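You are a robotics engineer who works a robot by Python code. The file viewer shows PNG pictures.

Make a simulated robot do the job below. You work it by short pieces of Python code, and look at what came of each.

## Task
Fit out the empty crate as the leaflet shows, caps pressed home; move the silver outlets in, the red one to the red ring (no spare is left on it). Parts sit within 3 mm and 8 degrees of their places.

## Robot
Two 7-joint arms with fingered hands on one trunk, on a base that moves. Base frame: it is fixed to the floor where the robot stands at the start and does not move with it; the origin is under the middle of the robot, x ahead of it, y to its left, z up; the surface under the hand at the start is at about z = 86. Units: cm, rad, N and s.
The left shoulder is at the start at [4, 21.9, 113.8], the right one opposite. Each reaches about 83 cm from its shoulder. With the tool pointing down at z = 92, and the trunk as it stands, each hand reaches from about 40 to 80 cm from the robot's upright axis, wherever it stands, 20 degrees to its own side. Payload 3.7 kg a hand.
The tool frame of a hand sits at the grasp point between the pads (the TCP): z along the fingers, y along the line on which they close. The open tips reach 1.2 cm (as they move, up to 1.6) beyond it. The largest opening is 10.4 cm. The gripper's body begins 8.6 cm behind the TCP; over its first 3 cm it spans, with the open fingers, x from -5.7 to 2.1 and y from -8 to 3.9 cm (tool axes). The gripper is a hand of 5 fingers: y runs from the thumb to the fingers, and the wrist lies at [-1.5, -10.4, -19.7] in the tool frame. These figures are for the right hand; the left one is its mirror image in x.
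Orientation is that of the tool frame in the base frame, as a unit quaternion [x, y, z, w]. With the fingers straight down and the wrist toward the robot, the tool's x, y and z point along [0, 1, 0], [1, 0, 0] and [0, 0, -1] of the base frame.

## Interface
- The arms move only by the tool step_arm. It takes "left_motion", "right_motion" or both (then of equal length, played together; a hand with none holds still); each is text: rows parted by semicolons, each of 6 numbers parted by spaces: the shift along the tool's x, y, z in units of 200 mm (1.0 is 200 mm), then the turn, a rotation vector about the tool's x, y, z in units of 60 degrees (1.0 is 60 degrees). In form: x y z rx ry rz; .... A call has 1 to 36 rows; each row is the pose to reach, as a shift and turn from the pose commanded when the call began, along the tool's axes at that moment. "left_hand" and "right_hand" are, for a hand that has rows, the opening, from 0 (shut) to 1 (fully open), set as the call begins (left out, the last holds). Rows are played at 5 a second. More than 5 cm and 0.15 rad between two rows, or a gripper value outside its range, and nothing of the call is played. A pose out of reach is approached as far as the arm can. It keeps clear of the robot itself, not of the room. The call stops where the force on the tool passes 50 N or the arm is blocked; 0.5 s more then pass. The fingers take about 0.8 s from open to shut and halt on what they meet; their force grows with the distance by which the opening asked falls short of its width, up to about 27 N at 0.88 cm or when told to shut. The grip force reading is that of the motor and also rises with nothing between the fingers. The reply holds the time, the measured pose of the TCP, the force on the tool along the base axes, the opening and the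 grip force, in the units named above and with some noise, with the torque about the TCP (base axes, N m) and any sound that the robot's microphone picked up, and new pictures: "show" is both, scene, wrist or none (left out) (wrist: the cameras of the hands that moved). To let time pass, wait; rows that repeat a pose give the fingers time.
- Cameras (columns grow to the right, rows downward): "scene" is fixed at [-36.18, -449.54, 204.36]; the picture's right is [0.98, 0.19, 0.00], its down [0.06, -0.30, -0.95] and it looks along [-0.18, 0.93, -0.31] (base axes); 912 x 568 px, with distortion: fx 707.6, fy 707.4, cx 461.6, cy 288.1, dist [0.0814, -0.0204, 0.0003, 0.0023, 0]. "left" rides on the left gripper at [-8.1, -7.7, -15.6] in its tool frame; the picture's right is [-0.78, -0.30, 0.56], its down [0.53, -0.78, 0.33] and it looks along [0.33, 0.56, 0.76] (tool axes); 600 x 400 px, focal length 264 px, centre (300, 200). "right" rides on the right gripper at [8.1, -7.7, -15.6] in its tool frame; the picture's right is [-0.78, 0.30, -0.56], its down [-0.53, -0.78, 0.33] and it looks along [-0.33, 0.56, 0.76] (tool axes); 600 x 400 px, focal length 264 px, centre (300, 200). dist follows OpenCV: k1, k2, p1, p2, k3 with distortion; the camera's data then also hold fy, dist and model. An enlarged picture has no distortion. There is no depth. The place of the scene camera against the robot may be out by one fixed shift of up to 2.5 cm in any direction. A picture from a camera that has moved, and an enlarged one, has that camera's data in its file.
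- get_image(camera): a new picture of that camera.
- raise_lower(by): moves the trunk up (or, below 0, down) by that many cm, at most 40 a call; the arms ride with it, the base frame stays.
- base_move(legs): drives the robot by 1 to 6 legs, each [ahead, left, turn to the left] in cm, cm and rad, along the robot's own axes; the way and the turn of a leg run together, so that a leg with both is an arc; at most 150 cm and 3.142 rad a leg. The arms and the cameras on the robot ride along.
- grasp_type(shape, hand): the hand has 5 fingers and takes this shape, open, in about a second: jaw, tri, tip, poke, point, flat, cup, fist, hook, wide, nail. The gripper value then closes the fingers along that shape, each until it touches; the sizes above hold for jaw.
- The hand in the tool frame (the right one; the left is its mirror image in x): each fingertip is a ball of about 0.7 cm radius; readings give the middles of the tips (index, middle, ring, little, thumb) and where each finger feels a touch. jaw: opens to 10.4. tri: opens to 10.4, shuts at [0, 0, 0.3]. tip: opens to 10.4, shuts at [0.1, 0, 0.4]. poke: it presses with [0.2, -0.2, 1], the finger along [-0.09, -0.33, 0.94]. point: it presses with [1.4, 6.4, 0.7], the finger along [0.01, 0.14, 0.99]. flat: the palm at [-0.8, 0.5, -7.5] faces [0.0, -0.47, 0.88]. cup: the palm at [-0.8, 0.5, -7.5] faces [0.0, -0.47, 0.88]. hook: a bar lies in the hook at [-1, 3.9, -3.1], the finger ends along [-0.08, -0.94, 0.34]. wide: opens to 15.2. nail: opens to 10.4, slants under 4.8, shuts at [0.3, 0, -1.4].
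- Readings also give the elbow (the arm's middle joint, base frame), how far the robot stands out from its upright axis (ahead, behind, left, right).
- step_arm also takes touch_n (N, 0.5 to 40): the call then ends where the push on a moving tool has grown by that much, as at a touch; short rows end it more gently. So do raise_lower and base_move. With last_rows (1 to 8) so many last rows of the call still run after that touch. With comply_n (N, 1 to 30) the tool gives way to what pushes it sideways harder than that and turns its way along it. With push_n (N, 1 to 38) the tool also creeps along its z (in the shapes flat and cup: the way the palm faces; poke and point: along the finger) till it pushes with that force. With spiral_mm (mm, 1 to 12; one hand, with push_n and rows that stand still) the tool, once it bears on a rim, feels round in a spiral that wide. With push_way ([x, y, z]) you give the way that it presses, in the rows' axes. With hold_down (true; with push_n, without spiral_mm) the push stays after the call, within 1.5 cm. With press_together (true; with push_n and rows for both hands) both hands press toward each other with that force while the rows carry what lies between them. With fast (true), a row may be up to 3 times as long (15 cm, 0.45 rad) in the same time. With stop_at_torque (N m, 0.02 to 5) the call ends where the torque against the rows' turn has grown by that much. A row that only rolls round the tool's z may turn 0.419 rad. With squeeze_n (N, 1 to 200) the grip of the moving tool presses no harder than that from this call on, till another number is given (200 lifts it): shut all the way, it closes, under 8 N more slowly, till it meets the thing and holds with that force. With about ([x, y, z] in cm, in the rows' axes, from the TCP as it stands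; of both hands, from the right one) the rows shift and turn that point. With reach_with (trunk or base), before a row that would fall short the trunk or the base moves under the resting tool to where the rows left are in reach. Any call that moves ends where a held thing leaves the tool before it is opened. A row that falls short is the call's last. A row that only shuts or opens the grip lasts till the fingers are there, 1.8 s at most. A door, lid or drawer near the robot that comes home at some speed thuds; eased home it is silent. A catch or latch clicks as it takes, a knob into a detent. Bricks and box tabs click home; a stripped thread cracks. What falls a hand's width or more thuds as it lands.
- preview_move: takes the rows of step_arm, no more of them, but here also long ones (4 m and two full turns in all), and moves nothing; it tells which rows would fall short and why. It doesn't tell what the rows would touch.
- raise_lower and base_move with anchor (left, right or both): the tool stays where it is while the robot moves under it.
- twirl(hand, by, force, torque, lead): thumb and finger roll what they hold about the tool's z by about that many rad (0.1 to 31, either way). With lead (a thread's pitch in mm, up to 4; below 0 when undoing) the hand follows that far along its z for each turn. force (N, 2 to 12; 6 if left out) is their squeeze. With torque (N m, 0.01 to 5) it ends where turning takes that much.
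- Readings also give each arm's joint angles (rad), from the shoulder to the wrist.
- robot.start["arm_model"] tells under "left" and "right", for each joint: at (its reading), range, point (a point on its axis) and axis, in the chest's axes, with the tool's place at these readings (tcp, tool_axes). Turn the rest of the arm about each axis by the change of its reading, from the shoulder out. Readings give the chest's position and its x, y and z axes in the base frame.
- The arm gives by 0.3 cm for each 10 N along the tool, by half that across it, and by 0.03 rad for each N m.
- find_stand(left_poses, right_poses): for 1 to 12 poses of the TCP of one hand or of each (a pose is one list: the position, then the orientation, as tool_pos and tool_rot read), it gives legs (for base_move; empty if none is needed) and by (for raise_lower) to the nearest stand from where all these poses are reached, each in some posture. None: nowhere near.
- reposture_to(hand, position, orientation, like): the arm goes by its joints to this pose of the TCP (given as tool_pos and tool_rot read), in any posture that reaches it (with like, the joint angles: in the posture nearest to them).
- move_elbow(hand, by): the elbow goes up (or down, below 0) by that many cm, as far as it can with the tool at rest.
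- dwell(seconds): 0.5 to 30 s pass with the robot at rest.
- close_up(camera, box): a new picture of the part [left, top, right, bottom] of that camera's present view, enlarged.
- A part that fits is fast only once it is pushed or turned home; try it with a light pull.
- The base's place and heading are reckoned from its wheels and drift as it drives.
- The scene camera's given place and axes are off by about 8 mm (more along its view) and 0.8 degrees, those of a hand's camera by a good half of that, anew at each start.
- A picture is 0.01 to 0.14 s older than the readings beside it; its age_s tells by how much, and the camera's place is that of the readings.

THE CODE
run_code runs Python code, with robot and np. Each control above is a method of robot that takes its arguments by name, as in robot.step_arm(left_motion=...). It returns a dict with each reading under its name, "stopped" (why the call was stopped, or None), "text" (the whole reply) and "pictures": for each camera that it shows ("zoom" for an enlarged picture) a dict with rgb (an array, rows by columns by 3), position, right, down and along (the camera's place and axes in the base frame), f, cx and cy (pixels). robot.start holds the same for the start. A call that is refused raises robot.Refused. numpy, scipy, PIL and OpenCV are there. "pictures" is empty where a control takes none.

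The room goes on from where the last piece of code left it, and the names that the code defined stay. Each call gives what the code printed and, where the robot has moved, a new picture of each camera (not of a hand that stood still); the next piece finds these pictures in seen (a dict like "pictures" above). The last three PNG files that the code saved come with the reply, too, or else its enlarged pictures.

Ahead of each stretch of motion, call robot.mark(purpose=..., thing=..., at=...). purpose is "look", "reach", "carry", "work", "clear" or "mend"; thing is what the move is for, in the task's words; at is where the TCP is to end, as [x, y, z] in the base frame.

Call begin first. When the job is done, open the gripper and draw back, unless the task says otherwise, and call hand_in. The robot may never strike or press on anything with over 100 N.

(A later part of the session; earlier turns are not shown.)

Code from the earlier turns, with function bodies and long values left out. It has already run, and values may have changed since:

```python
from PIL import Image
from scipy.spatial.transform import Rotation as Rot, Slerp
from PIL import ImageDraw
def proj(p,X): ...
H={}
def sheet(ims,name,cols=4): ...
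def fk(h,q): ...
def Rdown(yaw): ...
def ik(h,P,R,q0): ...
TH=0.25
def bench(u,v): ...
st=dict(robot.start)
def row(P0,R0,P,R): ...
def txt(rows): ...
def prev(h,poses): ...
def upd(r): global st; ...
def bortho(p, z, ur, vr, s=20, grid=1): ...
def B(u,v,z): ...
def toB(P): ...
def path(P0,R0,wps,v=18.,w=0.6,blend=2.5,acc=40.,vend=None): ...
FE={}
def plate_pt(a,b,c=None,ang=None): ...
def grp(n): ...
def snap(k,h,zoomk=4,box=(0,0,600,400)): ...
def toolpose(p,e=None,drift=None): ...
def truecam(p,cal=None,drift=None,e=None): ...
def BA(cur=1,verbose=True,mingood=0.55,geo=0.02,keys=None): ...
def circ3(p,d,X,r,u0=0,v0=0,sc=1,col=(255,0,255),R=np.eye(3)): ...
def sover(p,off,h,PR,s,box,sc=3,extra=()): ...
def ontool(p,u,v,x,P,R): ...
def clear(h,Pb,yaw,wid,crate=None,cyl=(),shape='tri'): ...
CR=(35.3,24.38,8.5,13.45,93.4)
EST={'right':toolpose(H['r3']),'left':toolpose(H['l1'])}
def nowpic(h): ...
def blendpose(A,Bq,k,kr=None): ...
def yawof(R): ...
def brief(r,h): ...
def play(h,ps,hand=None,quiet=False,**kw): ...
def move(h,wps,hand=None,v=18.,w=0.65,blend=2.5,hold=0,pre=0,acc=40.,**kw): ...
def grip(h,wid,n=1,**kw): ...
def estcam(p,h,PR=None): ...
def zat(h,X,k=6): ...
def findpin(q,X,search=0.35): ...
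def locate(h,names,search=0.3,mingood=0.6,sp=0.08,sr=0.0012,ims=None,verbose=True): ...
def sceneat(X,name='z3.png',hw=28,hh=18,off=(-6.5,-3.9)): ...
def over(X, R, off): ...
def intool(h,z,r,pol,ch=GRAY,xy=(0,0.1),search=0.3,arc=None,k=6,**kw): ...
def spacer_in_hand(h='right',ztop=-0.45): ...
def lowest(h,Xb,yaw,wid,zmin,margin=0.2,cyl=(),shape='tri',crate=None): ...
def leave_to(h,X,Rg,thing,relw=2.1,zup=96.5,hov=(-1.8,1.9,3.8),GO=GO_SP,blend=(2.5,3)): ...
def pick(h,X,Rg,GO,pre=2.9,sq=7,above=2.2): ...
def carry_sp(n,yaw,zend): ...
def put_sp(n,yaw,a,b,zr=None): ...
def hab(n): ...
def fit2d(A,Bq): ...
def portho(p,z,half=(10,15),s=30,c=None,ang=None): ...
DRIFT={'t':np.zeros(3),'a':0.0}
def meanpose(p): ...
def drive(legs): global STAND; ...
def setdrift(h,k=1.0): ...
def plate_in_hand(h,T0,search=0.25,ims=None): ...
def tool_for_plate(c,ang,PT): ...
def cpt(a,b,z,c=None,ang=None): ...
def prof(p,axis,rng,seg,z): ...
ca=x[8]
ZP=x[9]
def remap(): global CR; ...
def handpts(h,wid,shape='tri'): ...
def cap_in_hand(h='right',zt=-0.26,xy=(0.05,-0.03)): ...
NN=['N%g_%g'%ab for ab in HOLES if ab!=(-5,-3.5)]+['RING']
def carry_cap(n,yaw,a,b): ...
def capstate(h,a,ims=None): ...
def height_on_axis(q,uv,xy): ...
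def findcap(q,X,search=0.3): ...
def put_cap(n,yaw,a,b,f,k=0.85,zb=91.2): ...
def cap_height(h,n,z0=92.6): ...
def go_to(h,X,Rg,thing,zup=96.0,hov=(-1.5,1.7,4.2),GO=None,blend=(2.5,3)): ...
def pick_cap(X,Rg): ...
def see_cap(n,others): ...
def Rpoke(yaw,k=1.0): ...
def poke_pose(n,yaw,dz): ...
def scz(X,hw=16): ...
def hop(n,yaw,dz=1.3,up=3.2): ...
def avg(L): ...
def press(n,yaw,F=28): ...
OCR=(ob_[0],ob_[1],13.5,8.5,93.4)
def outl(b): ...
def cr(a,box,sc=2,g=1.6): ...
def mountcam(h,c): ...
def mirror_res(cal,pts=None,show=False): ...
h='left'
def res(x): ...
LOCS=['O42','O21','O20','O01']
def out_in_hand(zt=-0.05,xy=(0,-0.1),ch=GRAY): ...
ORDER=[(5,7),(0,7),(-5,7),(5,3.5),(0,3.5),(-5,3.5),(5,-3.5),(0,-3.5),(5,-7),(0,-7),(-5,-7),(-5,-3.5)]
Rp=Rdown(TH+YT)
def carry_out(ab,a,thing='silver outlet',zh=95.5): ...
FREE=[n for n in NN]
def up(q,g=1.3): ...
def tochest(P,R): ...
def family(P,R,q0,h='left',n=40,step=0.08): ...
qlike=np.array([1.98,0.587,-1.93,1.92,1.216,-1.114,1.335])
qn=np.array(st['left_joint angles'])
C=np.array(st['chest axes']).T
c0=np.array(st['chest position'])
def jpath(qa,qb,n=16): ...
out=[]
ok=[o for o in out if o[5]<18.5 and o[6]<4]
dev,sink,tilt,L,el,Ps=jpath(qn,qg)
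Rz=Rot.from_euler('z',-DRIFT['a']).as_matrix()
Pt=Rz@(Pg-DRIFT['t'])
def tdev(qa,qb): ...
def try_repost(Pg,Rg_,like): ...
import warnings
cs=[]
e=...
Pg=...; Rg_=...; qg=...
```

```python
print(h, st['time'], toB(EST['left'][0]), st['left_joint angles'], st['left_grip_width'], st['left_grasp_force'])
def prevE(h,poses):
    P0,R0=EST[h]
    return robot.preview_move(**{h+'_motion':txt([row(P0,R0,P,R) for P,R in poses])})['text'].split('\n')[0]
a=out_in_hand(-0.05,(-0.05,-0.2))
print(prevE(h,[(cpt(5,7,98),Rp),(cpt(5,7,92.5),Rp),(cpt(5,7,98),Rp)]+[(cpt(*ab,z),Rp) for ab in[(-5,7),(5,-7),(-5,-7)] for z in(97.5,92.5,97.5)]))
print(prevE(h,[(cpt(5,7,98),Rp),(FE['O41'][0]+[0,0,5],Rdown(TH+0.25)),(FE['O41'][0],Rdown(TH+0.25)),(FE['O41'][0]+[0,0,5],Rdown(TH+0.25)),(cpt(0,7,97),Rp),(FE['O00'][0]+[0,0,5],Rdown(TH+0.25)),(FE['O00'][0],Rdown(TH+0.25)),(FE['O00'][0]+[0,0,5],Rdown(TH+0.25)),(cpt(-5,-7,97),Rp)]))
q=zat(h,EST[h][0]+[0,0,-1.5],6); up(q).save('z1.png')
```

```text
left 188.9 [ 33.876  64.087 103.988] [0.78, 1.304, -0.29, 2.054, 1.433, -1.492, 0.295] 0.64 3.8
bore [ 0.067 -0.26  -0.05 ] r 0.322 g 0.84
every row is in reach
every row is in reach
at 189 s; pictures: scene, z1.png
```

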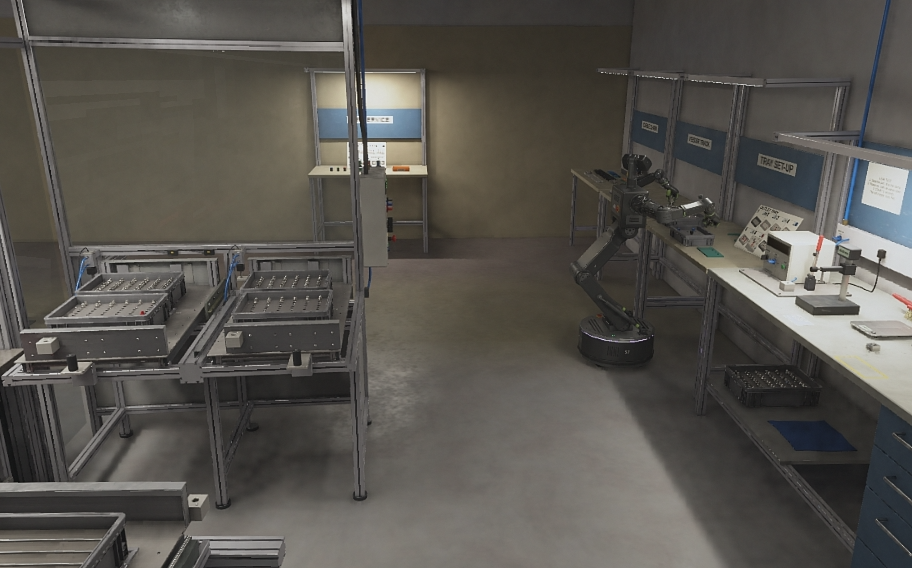

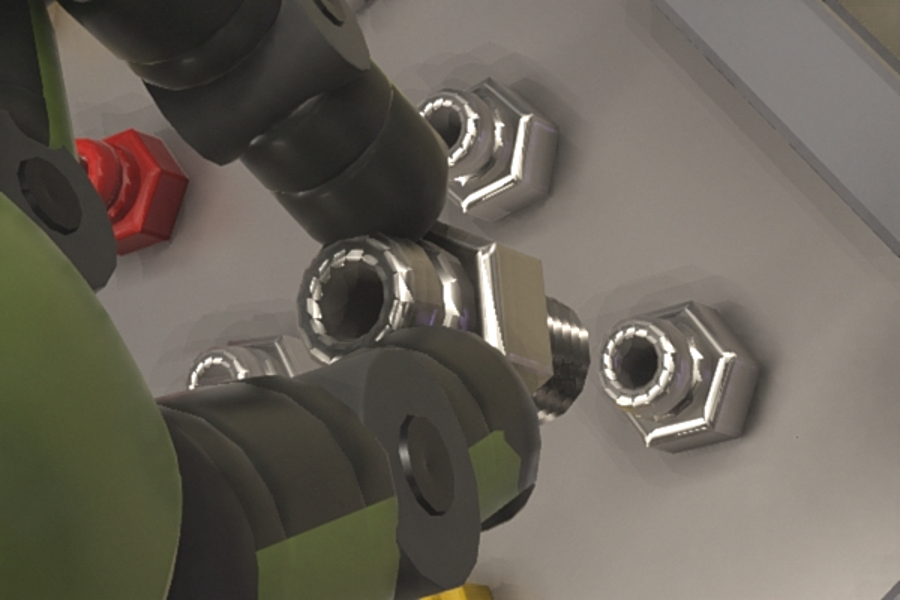

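```python
_move=move
def move(h,wps,hand=None,v=18.,w=0.65,blend=2.5,hold=0,pre=0,acc=40.,**kw):
    P0,R0=EST[h]
    if np.linalg.norm(np.array(wps[-1][0])-P0)>8:
        t_=prevE(h,path(P0,R0,wps,v,w,blend,acc))
        if not t_.startswith('every'): raise RuntimeError(t_)
    return _move(h,wps,hand,v,w,blend,hold,pre,acc,**kw)
ab=ORDER[0]; T=over(cpt(*ab,ZP),Rp,[a['t'][0],a['t'][1],0])
robot.mark(purpose='carry',thing='silver outlet',at=[T[0],T[1],92.6])
r=move(h,[(T+np.r_[bench(-0.4,2.0),8.2],Rp),([T[0],T[1],95.5],Rp)],blend=3.5,v=20,acc=30)
print(r['left_joint angles'],toB(r['left_elbow']))
ims=[]; locate(h,FREE,ims=ims,sp=0.2,sr=0.002,search=0.5,mingood=0.75)
a=out_in_hand(a['t'][2],a['t'][:2]); sheet(ims+[a['im']],'z1.png',7)
P,R=EST[h]
qL=zat(h,P+[0,0,-1.8],6); locate('right',NN,mingood=0.8,sp=0.1,sr=0.002); qR=zat('right',P+[0,0,-2.2],8)
sheet([up(qL),up(qR)],'z2.png',2)
```

```text
t 189.8 stop stopped in row 3 (left hand): the held thing left the tool; the commanded pose is now the measured one | est [ 33.935  63.3   103.951] read [ 33.935  63.3   103.951] yaw -0.295 F [0.6, -0.6, 0.5] T [0.01, -0.03, -0.02] w 0.01 g 3.5
   tips [-0.17, 0.46, 0.38] [0.91, -0.4, -4.65] [0.03, -0.82, 0.36] {'stopped in row 3 (left hand)': 'the held thing left the tool; the commanded pose is now the measured one'}
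[0.798, 1.281, -0.304, 2.068, 1.414, -1.508, 0.319] [  3.917  81.67  108.43 ]
locate ['N5_7'] corr [0.063 0.033 0.005] [ 0.048 -0.076  0.22 ] res mm [-0. -0.] -> [ 33.998  63.332 103.956]
bore [ 0.168 -0.532 -0.049] r 0.346 g 0.27
locate ['N-5_7', 'N-5_3.5', 'N-5_-7', 'N0_7', 'N0_-3.5', 'N0_-7', 'N5_7', 'N5_3.5', 'N5_-3.5', 'N5_-7', 'RING'] corr [-0.013  0.062  0.012] [-0.134 -0.125  0.003] res mm [ 0.01 -0.   -0.   -0.01 -0.01  0.01 -0.01  0.02 -0.01  0.01 -0.01  0.    0.02 -0.   -0.01 -0.   -0.   -0.01 -0.   -0.01  0.02 -0.01] -> [ 32.731  -2.938 102.478]
at 190 s; pictures: scene, left, z1.png, z2.png
```

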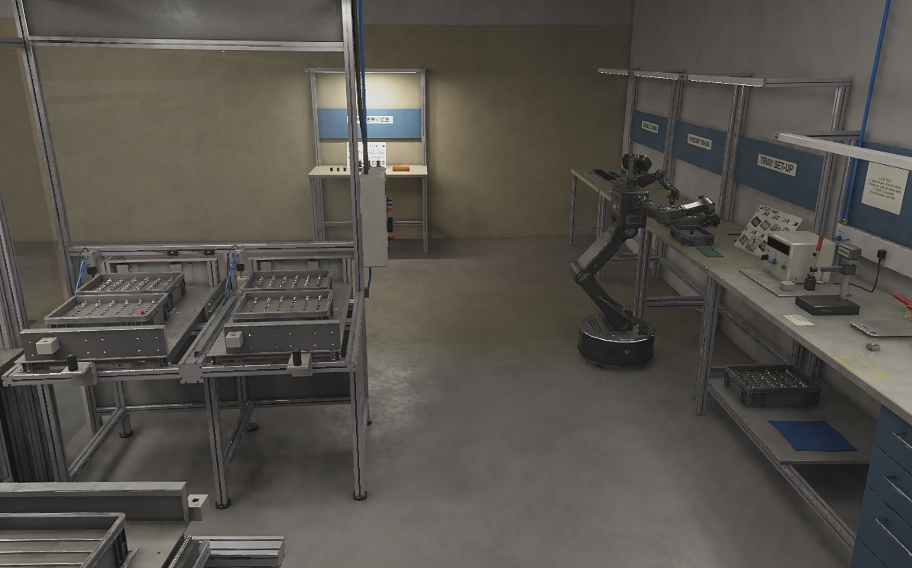

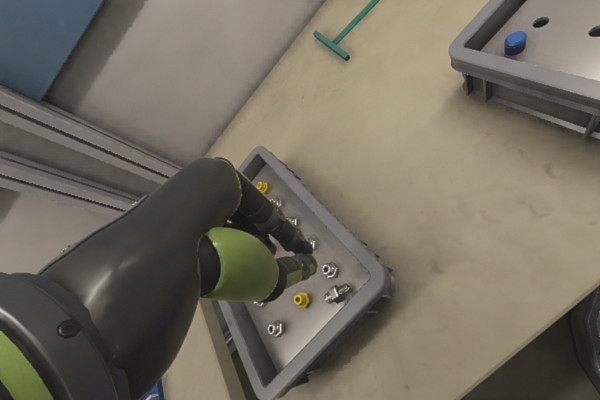

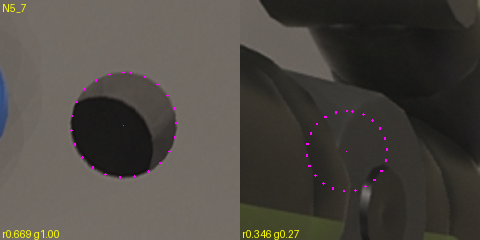

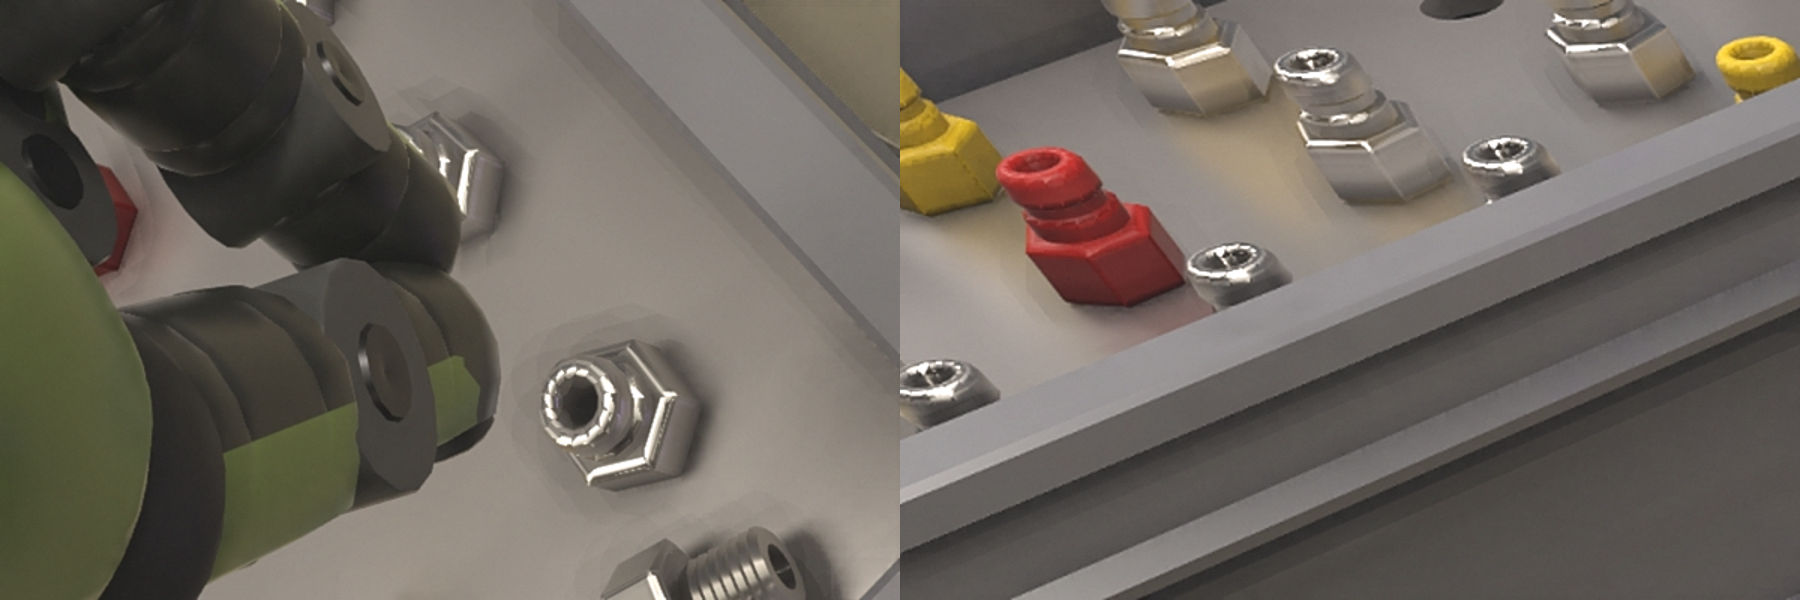

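```python
import inspect
p=nowpic('left'); Image.fromarray(p['rgb']).resize((1200,800),Image.BICUBIC).save('z1.png')
q=robot.close_up(camera='left',box=[288,260,388,327])['pictures']['zoom']; Image.fromarray(q['rgb']).resize((1200,800),Image.BICUBIC).save('z2.png')
print(toB(EST['left'][0]))
```

```text
[ 33.998  63.332 103.956]
at 190 s; pictures: z1.png, z2.png
```

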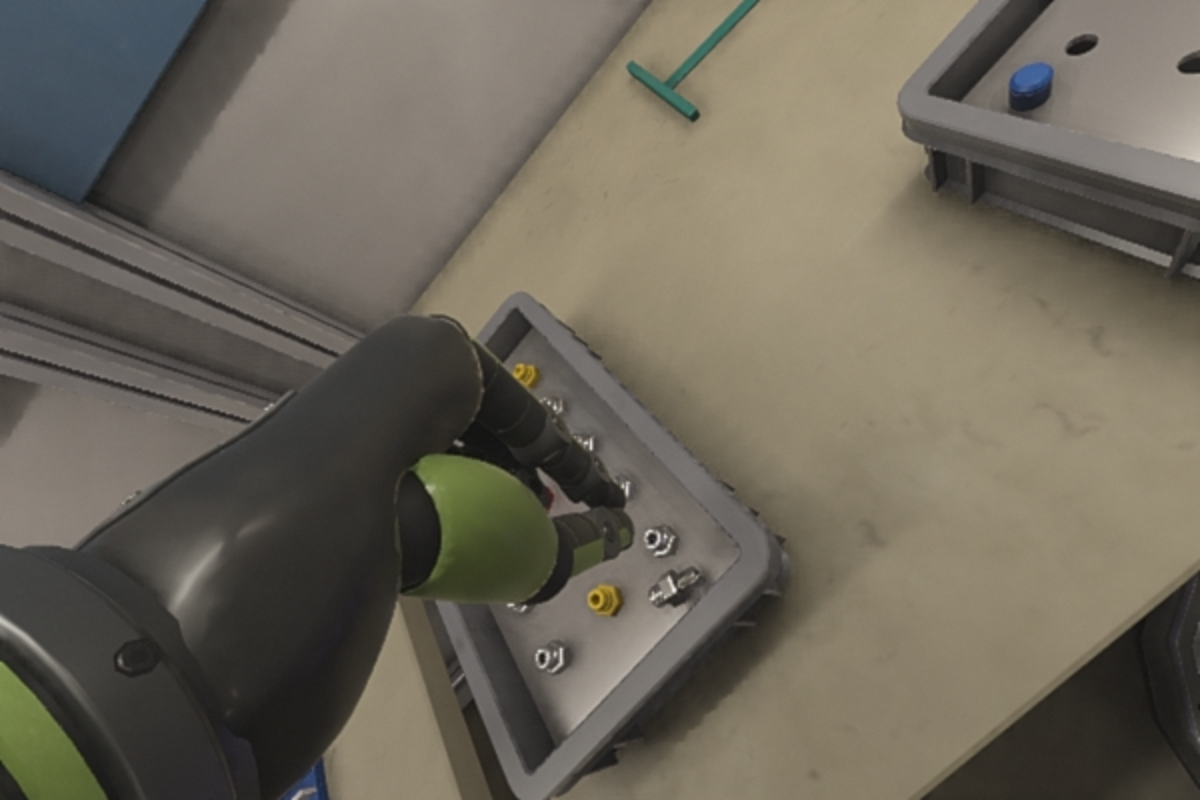

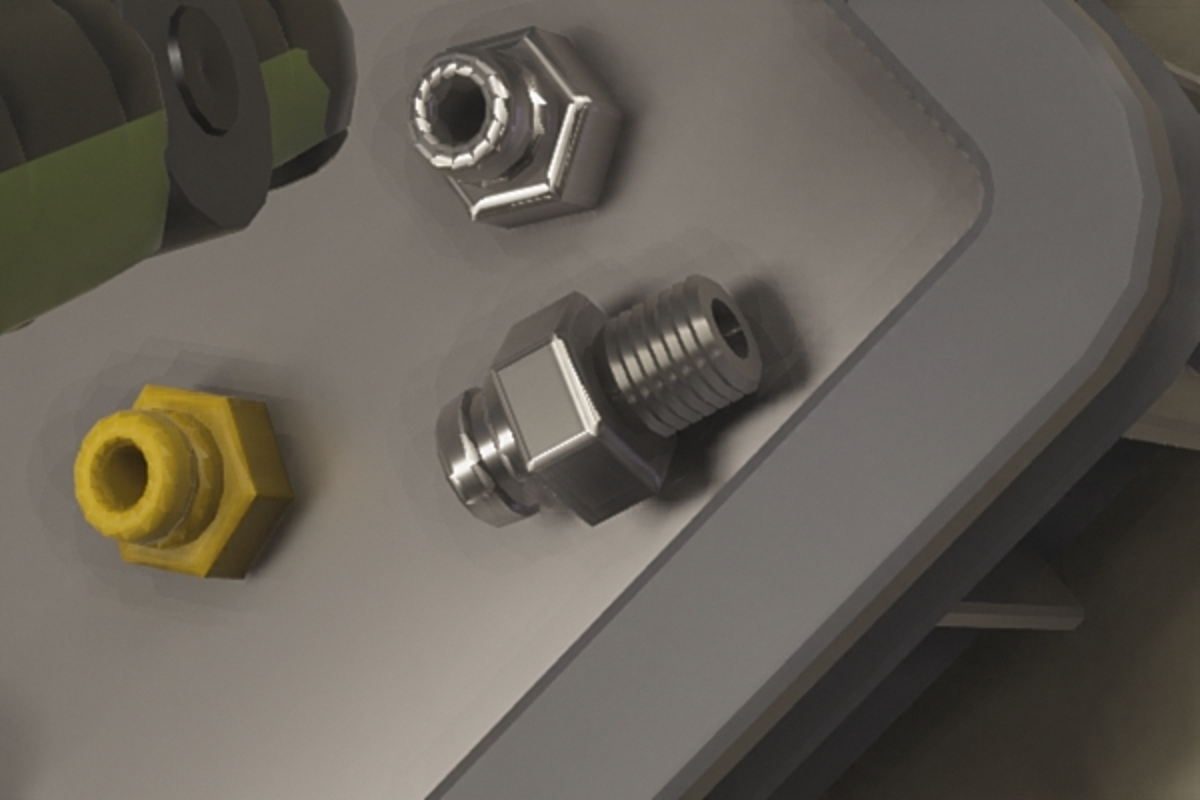

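```python
h='left'
print(LOCS, {k:toB(FE[k][0]) for k in FE if k[0]=='O'})
ims=[]
n=locate(h,['O00','O01','O02','O12','O22','O32','O42','O21']+[k for k in FE if k[0]=='N'],ims=ims)
snap('fall','left',6,(250,230,400,360))
q=estcam(H['fall'],h)
I=bortho(q,91.63,(31,40),(62,73),s=80,grid=1)
(I if isinstance(I,Image.Image) else Image.fromarray(I)).save('z1.png')
print(OCR,CR)
```

```text
['O42', 'O21', 'O20', 'O01'] {'O00': array([36.799, 76.001, 92.587]), 'O01': array([36.939, 71.002, 92.587]), 'O02': array([37.072, 66.002, 92.587]), 'O10': array([41.295, 76.123, 92.587]), 'O11': array([41.432, 71.125, 92.587]), 'O12': array([41.571, 66.126, 92.587]), 'O20': array([45.804, 76.241, 92.587]), 'O21': array([45.928, 71.263, 92.587]), 'O22': array([46.083, 66.252, 92.587]), 'O30': array([50.267, 76.371, 92.587]), 'O31': array([50.41 , 71.358, 92.587]), 'O32': array([50.564, 66.357, 92.587]), 'O40': array([54.786, 76.493, 92.587]), 'O41': array([54.926, 71.495, 92.587]), 'O42': array([55.086, 66.505, 92.587])}
locate ['O01', 'O02', 'O42', 'N5_7'] corr [ 0.017 -0.037 -0.062] [-0.599  0.177  0.365] res mm [ 0.02 -0.04 -0.01  0.02  0.01  0.03 -0.01 -0.01] -> [ 34.015  63.296 103.894]
(np.float64(46.25474132945247), np.float64(71.2761774749562), 13.5, 8.5, 93.4) (np.float64(34.86758325692788), np.float64(24.41844643394027), 8.5, 13.5, 93.4)
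at 190 s; pictures: z1.png
```

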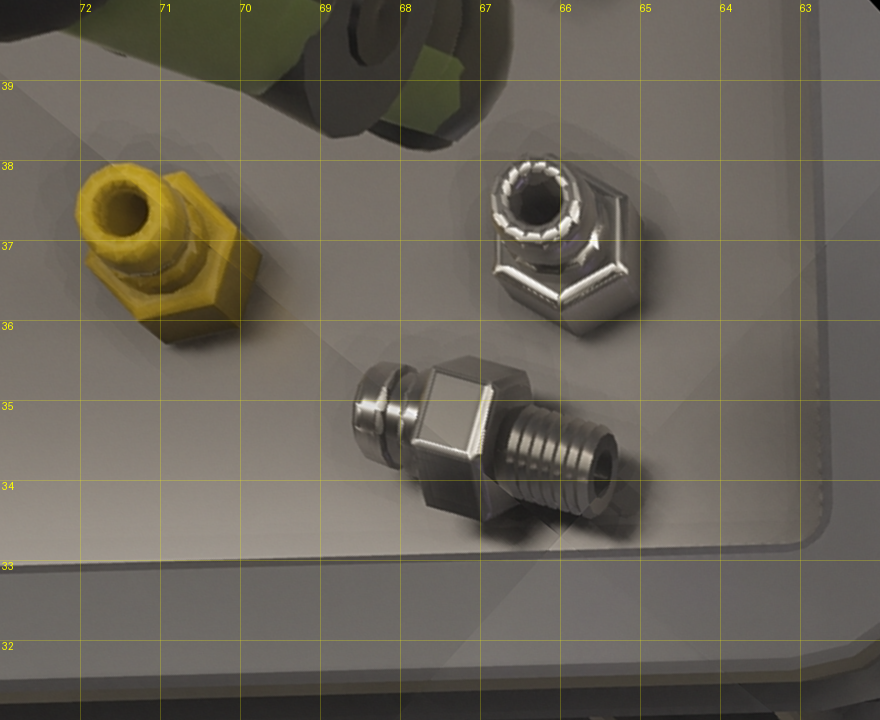

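```python
q=estcam(H['fall'],h); print('cam',toB(q['position']))
def fromortho(px,py,z): 
    X=B(40-py/80,73-px/80,91.63); o=q['position']; return toB(o+(X-o)*(z-o[2])/(X[2]-o[2]))
print('shank end',fromortho(602,470,91.63))
cs=[fromortho(a,b,92.45) for a,b in [(432,372),(495,385),(478,450),(413,437)]]; print(np.array(cs),np.mean(cs,0))
print('near wall',fromortho(0,566,93.4),fromortho(780,544,93.4),'right wall',fromortho(830,480,93.4),fromortho(813,10,93.4))
def outmodel(C,n,f,AF=1.65):
    """C hex centre, n axis to the nipple, f a flat's normal -> polylines"""
    n=n/np.linalg.norm(n); f=f-n*(f@n); f/=np.linalg.norm(f); g=np.cross(n,f); L=[]
    t=np.linspace(0,2*np.pi,37)[:,None]; t6=(np.arange(7)*np.pi/3+np.pi/6)[:,None]; rc=AF/2/np.cos(np.pi/6)
    for s,r in[(1.4,.62),(1.4,.335),(-1.6,.6),(-1.6,.3)]: L.append(C+n*s+r*(np.cos(t)*f+np.sin(t)*g))
    for s in(.4,-.4): L.append(C+n*s+rc*(np.cos(t6)*f+np.sin(t6)*g))
    for a,b in zip(L[-1][:6],L[-2][:6]): L.append(np.array([a,b]))
    return L
def overlay(q,L,X,half=130,k=3,col=(255,0,255)):
    u,v=proj(q,X); x0,y0=int(u-half),int(v-half)
    I=Image.fromarray(q['rgb']).crop((x0,y0,x0+2*half,y0+2*half)).resize((2*half*k,2*half*k),Image.BICUBIC); d=ImageDraw.Draw(I)
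    for l in L:
        p=(proj(q,l)-[x0,y0]+0.0)*k; d.line([tuple(a) for a in p],fill=col,width=1)
    return I
C=B(*np.mean(cs,0)[:2],91.63); E=B(*fromortho(602,470,91.63)); n=C-E; print(np.linalg.norm(n)); n/=np.linalg.norm(n); print('axis',np.arctan2(toB(n)[1],toB(n)[0]))
overlay(q,outmodel(C,n,np.array([0,0,1.])),C).save('z1.png')
```

```text
cam [ 24.096  57.29  119.724]
shank end [34.125 65.475 91.63 ]
[[35.022 67.299 92.45 ]
 [34.864 66.535 92.45 ]
 [34.075 66.741 92.45 ]
 [34.233 67.53  92.45 ]] [34.548 67.026 92.45 ]
near wall [32.369 72.01  93.4  ] [32.626 62.875 93.4  ] right wall [33.376 62.289 93.4  ] [38.881 62.488 93.4  ]
1.6077468129992378
axis 1.3044062913140777
at 190 s; pictures: z1.png
```

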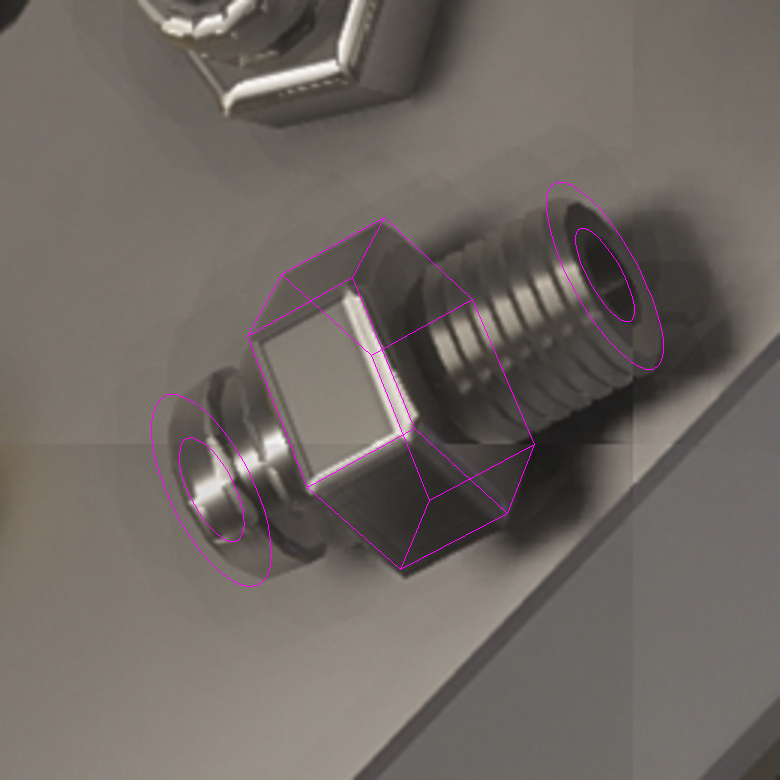

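```python
CF=C.copy(); NF=n.copy()
RZB=Rot.from_euler('z',-TH).as_matrix()
def gapR(h,P,R,wid,shape,crates=(),cyl=(),floor=None):
    S=handpts(h,wid,shape); X=(np.array(P)+S[:,:3]@R.T)@RZB.T; r=S[:,3]; out={}
    for i,(cu,cv,ang,hu,hv,zr) in enumerate(crates):
        a=(X[:,0]-cu)*np.cos(ang)+(X[:,1]-cv)*np.sin(ang); b=-(X[:,0]-cu)*np.sin(ang)+(X[:,1]-cv)*np.cos(ang)
        dz=np.maximum(X[:,2]-zr,0)
        out['wu']=(np.hypot(np.maximum(hu-np.abs(a),0),dz)-r).min(); out['wv']=(np.hypot(np.maximum(hv-np.abs(b),0),dz)-r).min()
    g=9
    for u,v,rr,zt in cyl: g=min(g,(np.hypot(np.maximum(np.hypot(X[:,0]-u,X[:,1]-v)-rr,0),np.maximum(X[:,2]-zt,0))-r).min())
    out['cyl']=g
    if floor: out['fl']=(X[:,2]-r).min()-floor
    return {k:round(float(v),2) for k,v in out.items()}
print(toB(B(3,4,5)),RZB@B(3,4,5))
OC=(45.93,71.25,0.028,13.5,8.6,93.4); NC=(*toB(cpt(0,0,0))[:2],ca-TH,8.5,13.5,93.4); print(NC)
def ocyl(skip=()): return sum([outl(toB(FE[k][0])) for k in FE if k[0]=='O' and k not in skip],[])
def Rtool(yaw,rx=0,ry=0): return Rdown(TH+yaw)@Rot.from_rotvec([rx,0,0]).as_matrix()@Rot.from_rotvec([0,ry,0]).as_matrix()
MID=CF-0.1*NF
for lean in (0,0.15,0.26,0.4,0.52):
    R=Rtool(1.304,0,lean)
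    P=over(MID+[0,0,0.1],R,[-0.05,-0.03,0.36])
    print(lean,'z',toB(R[:,2]),[ (w,gapR('left',P,R,w,'tip',[OC],ocyl(),90.8)) for w in(3.7,4.0)])
```

```text
[3. 4. 5.] [3. 4. 5.]
(np.float64(34.805542480450725), np.float64(24.434728825229115), np.float64(-0.002695509067806967), 8.5, 13.5, 93.4)
0 z [ 0.  0. -1.] [(3.7, {'wu': 0.2, 'wv': 0.72, 'cyl': 0.46, 'fl': 0.18}), (4.0, {'wu': 0.16, 'wv': 0.61, 'cyl': 0.37, 'fl': 0.18})]
0.15 z [-0.144  0.039 -0.989] [(3.7, {'wu': 0.45, 'wv': 0.63, 'cyl': 0.32, 'fl': 0.17}), (4.0, {'wu': 0.41, 'wv': 0.51, 'cyl': 0.23, 'fl': 0.17})]
0.26 z [-0.248  0.068 -0.966] [(3.7, {'wu': 0.51, 'wv': 0.55, 'cyl': 0.23, 'fl': 0.16}), (4.0, {'wu': 0.47, 'wv': 0.44, 'cyl': 0.13, 'fl': 0.16})]
0.4 z [-0.376  0.103 -0.921] [(3.7, {'wu': 0.52, 'wv': 0.45, 'cyl': 0.12, 'fl': 0.15}), (4.0, {'wu': 0.48, 'wv': 0.33, 'cyl': 0.01, 'fl': 0.15})]
0.52 z [-0.479  0.131 -0.868] [(3.7, {'wu': 0.53, 'wv': 0.34, 'cyl': 0.04, 'fl': 0.14}), (4.0, {'wu': 0.49, 'wv': 0.25, 'cyl': -0.08, 'fl': 0.14})]
at 190 s; pictures: none, as the robot has not moved
```

```python
RP=Rtool(1.304,0,0.15); PP=over(MID+[0,0,0.1],RP,[-0.05,-0.03,0.36])
print('pick',toB(PP),prevE('left',[(PP-RP[:,2]*5,RP),(PP,RP)]))
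CL=RP.T@(CF-PP); nL=RP.T@NF; fL=RP.T@np.array([0,0,1.]); print(CL,nL,fL)
def rightgrasp(PL,RL,CL,nL,fL,k,lean):
    C=PL+RL@CL; n=RL@nL; f=Rot.from_rotvec(n*k*np.pi/3).as_matrix()@(RL@fL)
    z=-n; y=f-n*(f@n); y/=np.linalg.norm(y); R=np.c_[np.cross(y,z),y,z]@Rot.from_rotvec([0,lean,0]).as_matrix()
    return over(C,R,[0.06,-0.03,0.36]),R
def hhgap(PL,RL,wl,PR,RR,wr):
    a=handpts('left',wl,'tip'); b=handpts('right',wr,'tip'); A=PL+a[:,:3]@RL.T; Bb=PR+b[:,:3]@RR.T
    D=np.linalg.norm(A[:,None]-Bb[None],axis=2)-a[:,3][:,None]-b[:,3][None]; i=np.unravel_index(D.argmin(),D.shape); return round(D.min(),2),(i[0]//18,i[1]//18)
RL=Rtool(-0.7,-1.1,0); PL=B(35,30,100)
for k in range(6):
    for lean in(0,-0.15,-0.3,0.15):
        PR,RR=rightgrasp(PL,RL,CL,nL,fL,k,lean)
        az=RR.T@(-RL[:,2])
        if az[0]>0.3: print(k,lean,'left comes from',np.degrees(np.arctan2(az[1],az[0])).round(),'Ry',toB(RR[:,1]),'Rz',toB(RR[:,2]),[hhgap(PL,RL,wl,PR,RR,wr) for wl,wr in[(2.9,2.7),(2.9,1.6),(3.6,1.6)]])
```

```text
pick [34.534 66.957 92.093] every row is in reach
[-0.065  0.07   0.459] [0. 1. 0.] [ 0.149  0.    -0.989]
4 0 left comes from -39.0 Ry [ 0.929  0.24  -0.283] Rz [-0.347  0.292 -0.891] [(np.float64(0.32), (np.int64(1), np.int64(2))), (np.float64(0.22), (np.int64(1), np.int64(0))), (np.float64(0.05), (np.int64(1), np.int64(2)))]
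4 -0.15 left comes from -39.0 Ry [ 0.929  0.24  -0.283] Rz [-0.324  0.15  -0.934] [(np.float64(0.18), (np.int64(1), np.int64(2))), (np.float64(-0.06), (np.int64(1), np.int64(0))), (np.float64(-0.12), (np.int64(1), np.int64(2)))]
4 -0.3 left comes from -40.0 Ry [ 0.929  0.24  -0.283] Rz [-0.293  0.005 -0.956] [(np.float64(-0.17), (np.int64(1), np.int64(0))), (np.float64(-0.39), (np.int64(1), np.int64(0))), (np.float64(-0.43), (np.int64(1), np.int64(0)))]
4 0.15 left comes from -39.0 Ry [ 0.929  0.24  -0.283] Rz [-0.363  0.427 -0.828] [(np.float64(0.51), (np.int64(1), np.int64(2))), (np.float64(0.4), (np.int64(1), np.int64(0))), (np.float64(0.31), (np.int64(1), np.int64(2)))]
5 0 left comes from 21.0 Ry [0.351 0.922 0.165] Rz [-0.347  0.292 -0.891] [(np.float64(0.36), (np.int64(1), np.int64(2))), (np.float64(0.36), (np.int64(1), np.int64(2))), (np.float64(0.09), (np.int64(1), np.int64(2)))]
5 -0.15 left comes from 22.0 Ry [0.351 0.922 0.165] Rz [-0.213  0.251 -0.944] [(np.float64(0.16), (np.int64(1), np.int64(2))), (np.float64(0.16), (np.int64(1), np.int64(2))), (np.float64(-0.13), (np.int64(1), np.int64(2)))]
5 -0.3 left comes from 22.0 Ry [0.351 0.922 0.165] Rz [-0.075  0.203 -0.976] [(np.float64(-0.12), (np.int64(3), np.int64(1))), (np.float64(-0.11), (np.int64(1), np.int64(2))), (np.float64(-0.39), (np.int64(1), np.int64(2)))]
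5 0.15 left comes from 22.0 Ry [0.351 0.922 0.165] Rz [-0.473  0.327 -0.818] [(np.float64(0.56), (np.int64(1), np.int64(2))), (np.float64(0.56), (np.int64(1), np.int64(2))), (np.float64(0.37), (np.int64(1), np.int64(2)))]
at 190 s; pictures: scene
```

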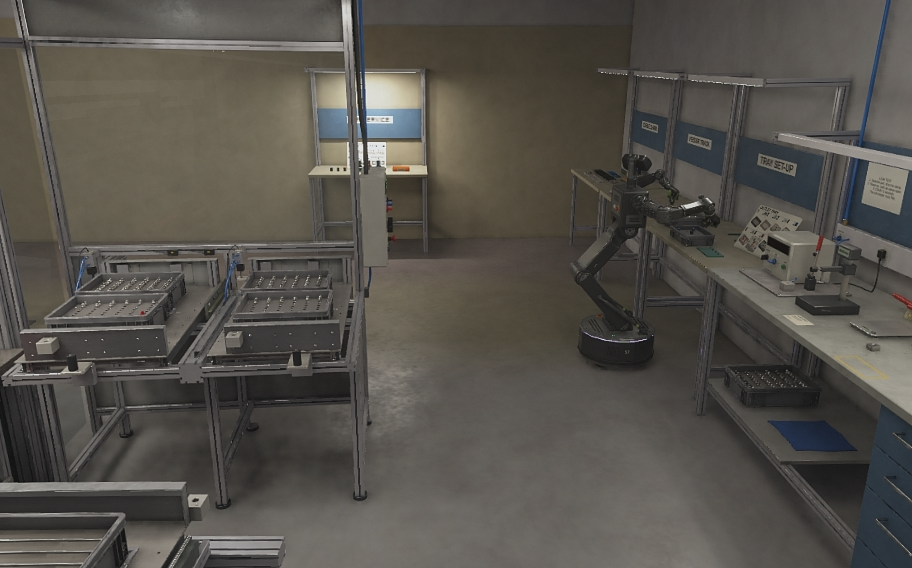

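```python
def prev2(pl,pr):
    a={}
    for hh,ps in(('left',pl),('right',pr)):
        if ps: P0,R0=EST[hh]; a[hh+'_motion']=txt([row(P0,R0,P,R) for P,R in ps])
    return robot.preview_move(**a)['text'].split('\n')[0]
print(toB(EST['right'][0]),yawof(EST['right'][1]), st['right_joints'] if 'right_joints' in st else [k for k in st if 'joint' in k])
for yl,ph,k in[(-0.7,-1.1,4),(-1.2,-1.1,5),(-0.9,-1.1,5),(-1.4,-1.1,5),(-1.0,-1.0,4)]:
    RL=Rtool(yl,ph,0); PL=B(35,30,100); PR,RR=rightgrasp(PL,RL,CL,nL,fL,k,0.25)
    pl=[(PP-RP[:,2]*5,RP),(PP,RP),(PP-RP[:,2]*9,RP),(B(35,50,101),Rtool(0.3,-0.5,0)),(PL,RL),(PL,RL),(PL,RL)]
    pr=[EST['right']]*5+[(PR-RR[:,2]*5,RR),(PR,RR)]
    print(yl,ph,k,'Ry',toB(RR[:,1]),'Rz',toB(RR[:,2]),'\n   L:',prev2(pl,None),'\n   R:',prev2(None,pr),'\n   both:',prev2(pl,pr))
```

```text
[ 32.731  -2.938 102.478] 0.25765634874235255 ['left_joint angles', 'right_joint angles', "right joints allow a turn about the tool's z of", "left joints allow a turn about the tool's z of"]
-0.7 -1.1 4 Ry [ 0.929  0.24  -0.283] Rz [-0.369  0.512 -0.776] 
   L: left hand would fall short: row 4, 5, 6, 7 (row 4: joint 4 at its end (1 is at the shoulder); short by 1.1 cm and 0.087 rad; another posture of the arm reaches the last pose; with reach_with the robot looks for a place from which the rows are in reach) 
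   R: every row is in reach 
   both: left hand would fall short: row 4, 5, 6, 7 (row 4: joint 4 at its end (1 is at the shoulder); short by 1.1 cm and 0.087 rad; another posture of the arm reaches the last pose; with reach_with the robot looks for a place from which the rows are in reach)
-1.2 -1.1 5 Ry [0.75  0.641 0.165] Rz [-0.318  0.568 -0.759] 
   L: left hand would fall short: row 4, 5, 6, 7 (row 4: joint 4 at its end (1 is at the shoulder); short by 1.1 cm and 0.087 rad; another posture of the arm reaches the last pose; with reach_with the robot looks for a place from which the rows are in reach) 
   R: every row is in reach 
   both: left hand would fall short: row 4, 5, 6, 7 (row 4: joint 4 at its end (1 is at the shoulder); short by 1.1 cm and 0.087 rad; another posture of the arm reaches the last pose; with reach_with the robot looks for a place from which the rows are in reach)
-0.9 -1.1 5 Ry [0.527 0.834 0.165] Rz [-0.472  0.449 -0.759] 
   L: left hand would fall short: row 4, 5, 6, 7 (row 4: joint 4 at its end (1 is at the shoulder); short by 1.1 cm and 0.087 rad; another posture of the arm reaches the last pose; with reach_with the robot looks for a place from which the rows are in reach) 
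   R: right hand would fall short: row 6, 7 (row 6: joint 7 at its end (1 is at the shoulder); short by 2.3 cm and 0.07 rad; another posture of the arm reaches the last pose; with reach_with the robot looks for a place from which the rows are in reach) 
   both: left hand would fall short: row 4, 5, 6, 7 (row 4: joint 4 at its end (1 is at the shoulder); short by 1.1 cm and 0.087 rad; another posture of the arm reaches the last pose; with reach_with the robot looks for a place from which the rows are in reach)
-1.4 -1.1 5 Ry [0.862 0.479 0.165] Rz [-0.199  0.62  -0.759] 
   L: left hand would fall short: row 4, 5, 6, 7 (row 4: joint 4 at its end (1 is at the shoulder); short by 1.1 cm and 0.087 rad; another posture of the arm reaches the last pose; with reach_with the robot looks for a place from which the rows are in reach) 
   R: every row is in reach 
   both: left hand would fall short: row 4, 5, 6, 7 (row 4: joint 4 at its end (1 is at the shoulder); short by 1.1 cm and 0.087 rad; another posture of the arm reaches the last pose; with reach_with the robot looks for a place from which the rows are in reach)
-1.0 -1.0 4 Ry [ 0.941 -0.019 -0.337] Rz [-0.241  0.661 -0.711] 
   L: left hand would fall short: row 4, 5, 6, 7 (row 4: joint 4 at its end (1 is at the shoulder); short by 1.1 cm and 0.087 rad; another posture of the arm reaches the last pose; with reach_with the robot looks for a place from which the rows are in reach) 
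   R: every row is in reach 
   both: left hand would fall short: row 4, 5, 6, 7 (row 4: joint 4 at its end (1 is at the shoulder); short by 1.1 cm and 0.087 rad; another posture of the arm reaches the last pose; with reach_with the robot looks for a place from which the rows are in reach)
at 190 s; pictures: scene
```

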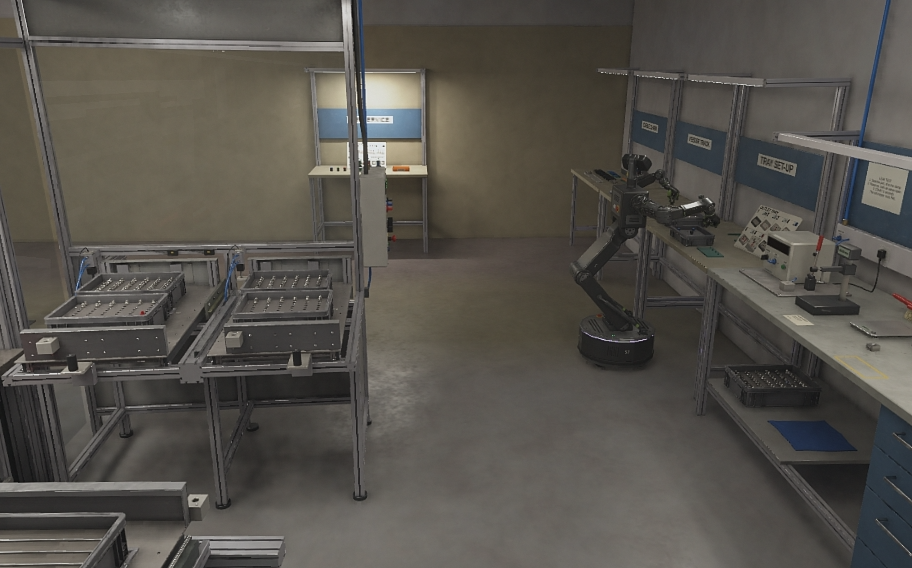

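```python
for yl,ph,k,u_ in[(-0.7,-1.1,4,38),(-1.0,-1.1,4,37),(-1.2,-1.1,5,37),(-1.4,-1.1,5,36),(-1.4,-1.3,5,36)]:
    RL=Rtool(yl,ph,0); PL=B(u_,30,100); PR,RR=rightgrasp(PL,RL,CL,nL,fL,k,0.2)
    pl=[(PP-RP[:,2]*5,RP),(PP,RP),(PP-RP[:,2]*7,RP),(B(40,52,100),Rtool(-0.3,-0.2,0)),(PL,RL),(PL,RL),(PL,RL)]
    pr=[EST['right']]*5+[(PR-RR[:,2]*5,RR),(PR,RR)]
    print(yl,ph,k,'Ry',toB(RR[:,1]),'Rz',toB(RR[:,2]),'\n   L:',prev2(pl,None),'\n   both:',prev2(pl,pr))
```

```text
-0.7 -1.1 4 Ry [ 0.929  0.24  -0.283] Rz [-0.366  0.47  -0.803] 
   L: every row is in reach 
   both: every row is in reach
-1.0 -1.1 4 Ry [ 0.958 -0.045 -0.283] Rz [-0.211  0.557 -0.803] 
   L: every row is in reach 
   both: every row is in reach
-1.2 -1.1 5 Ry [0.75  0.641 0.165] Rz [-0.289  0.542 -0.789] 
   L: every row is in reach 
   both: every row is in reach
-1.4 -1.1 5 Ry [0.862 0.479 0.165] Rz [-0.175  0.588 -0.789] 
   L: every row is in reach 
   both: every row is in reach
-1.4 -1.3 5 Ry [0.858 0.505 0.097] Rz [-0.147  0.422 -0.895] 
   L: every row is in reach 
   both: every row is in reach
at 190 s; pictures: scene
```

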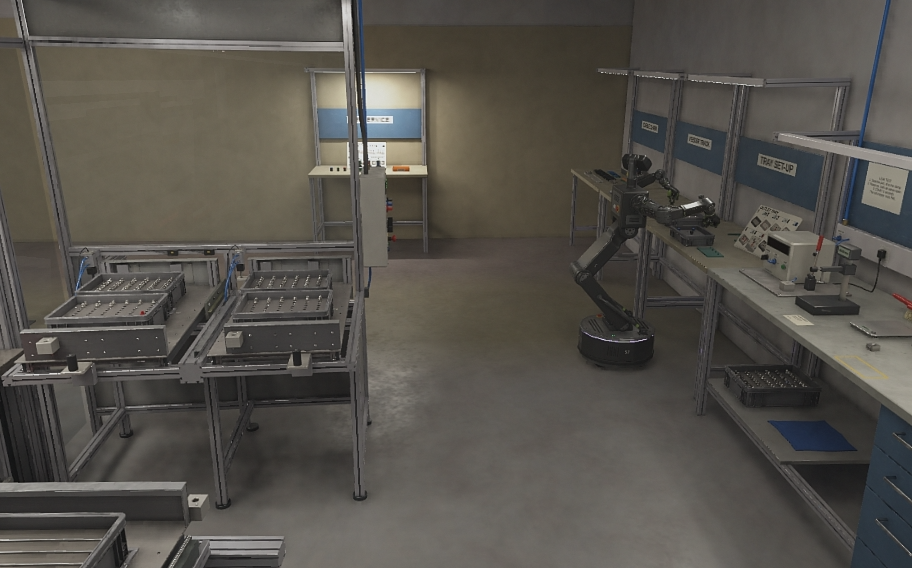

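```python
robot.mark(purpose='mend',thing='fallen silver outlet',at=list(PP))
r=upd(robot.grasp_type(shape='tip',hand='right')); print(r['stopped'],r['right_grip_width'])
HP=PP-RP[:,2]*3.6
r=move('left',[(HP-RP[:,2]*2.5,blendpose(EST['left'],(HP,RP),0.93)[1]),(HP,RP)],hand=3.7/10.4,blend=3,w=0.7)
print(r['left_joint angles'])
ims=[]; locate('left',['O00','O01','O02','O10','O11','O12','O20','O21','O22'],ims=ims)
print('want',toB(HP),'rot err',Rot.from_matrix(EST['left'][1]@RP.T).as_rotvec())
q=zat('left',CF,4); overlay(q,outmodel(CF,NF,np.array([0,0,1.])),CF,half=150).save('z1.png')
```

```text
None 9.53
t 195.3 stop None | est [35.016 66.782 95.701] read [34.979 66.748 95.75 ] yaw 1.304 F [0.2, 0.5, 0.2] T [0.03, 0.02, 0.04] w 3.46 g 0.1
   tips [0.02, 2.62, 0.48] [0.92, -0.28, -4.72] [-0.03, -2.6, 0.33] {}
[1.768, 1.025, -1.754, 1.915, 1.175, -1.984, 2.037]
locate ['O00', 'O01', 'O02', 'O20'] corr [-0.054  0.08  -0.   ] [-0.486  0.299 -0.542] res mm [-0.02 -0.    0.04  0.04 -0.1  -0.05  0.07  0.01] -> [34.961 66.862 95.701]
want [35.053 66.816 95.653] rot err [ 0.001 -0.001 -0.001]
at 195 s; pictures: scene, right, left, z1.png
```

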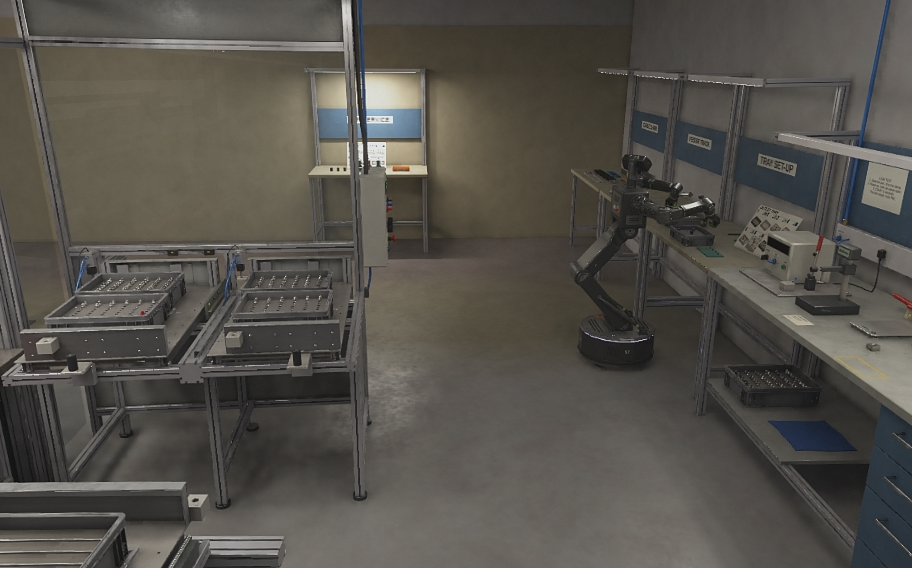

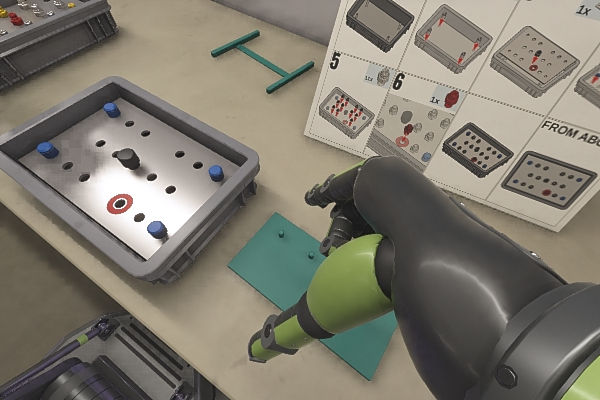

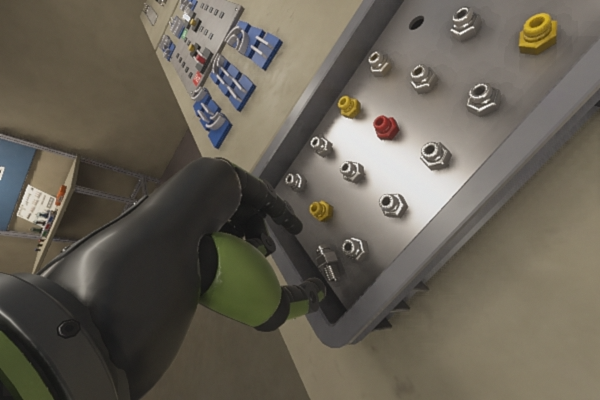

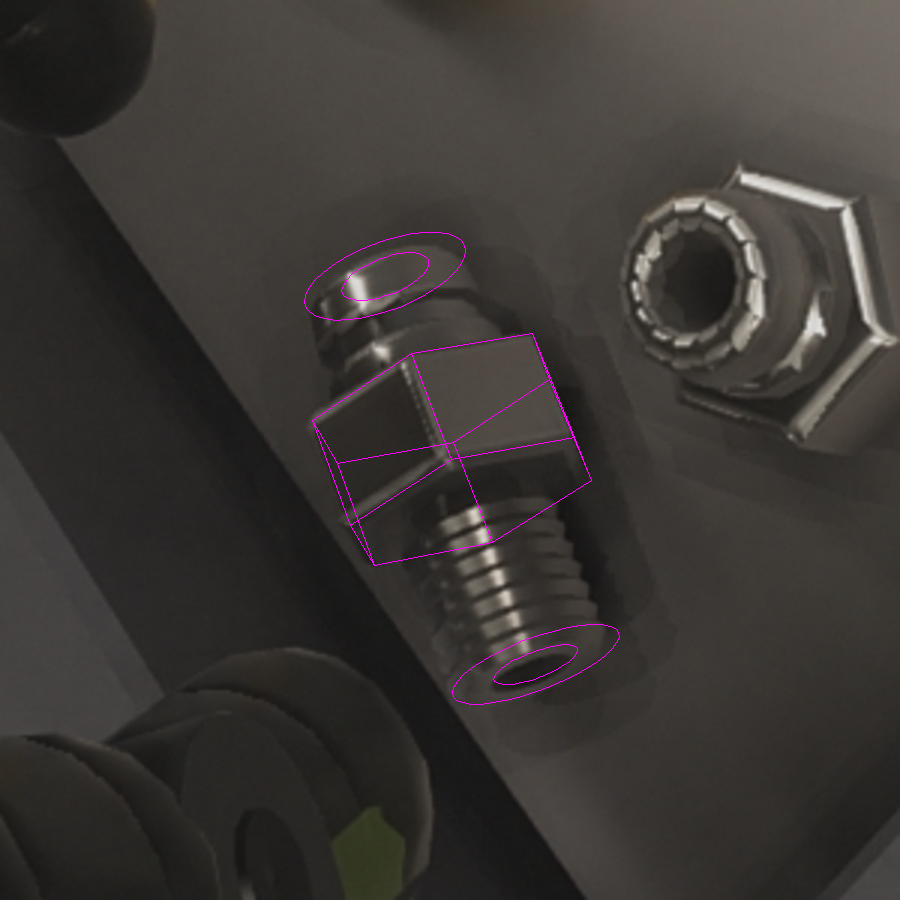

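```python
PP=over(MID+[0,0,0.08]+B(-0.02,0,0),RP,[0,0,0.39])
print(prevE('left',[(PP,RP)]))
r=move('left',[(PP,RP)],v=6,touch_n=4)
locate('left',['O01','O02','O11','O12','O20','O21','O22','O42'])
print('want',toB(PP),'rot err',Rot.from_matrix(EST['left'][1]@RP.T).as_rotvec(),r['left_joint angles'])
P,R=EST['left']; print('mid in tool',R.T@(MID-P))
q=zat('left',CF,4); overlay(q,outmodel(CF,NF,np.array([0,0,1.])),CF,half=190,k=2).save('z1.png')
```

```text
every row is in reach
t 197.3 stop None | est [34.562 66.923 92.107] read [34.582 66.973 92.169] yaw 1.303 F [0.2, -0.4, 1.7] T [0.06, 0.0, 0.0] w 3.49 g 0.1
   tips [0.02, 2.62, 0.48] [0.92, -0.28, -4.72] [-0.03, -2.6, 0.33] {'left_touch': [[-0.27, 2.81, 1.25], None, None, None, None]}
locate ['O01', 'O02', 'O20', 'O21'] corr [-0.035  0.075  0.038] [-0.259  0.026 -0.784] res mm [ 0.06  0.02 -0.11 -0.02  0.04 -0.07 -0.01  0.07] -> [34.527 66.998 92.144]
want [34.558 66.914 92.096] rot err [ 0.001 -0.    -0.001] [1.724, 1.028, -1.833, 1.932, 1.134, -1.901, 2.096]
mid in tool [-0.09  -0.068  0.506]
at 197 s; pictures: scene, left, z1.png
```

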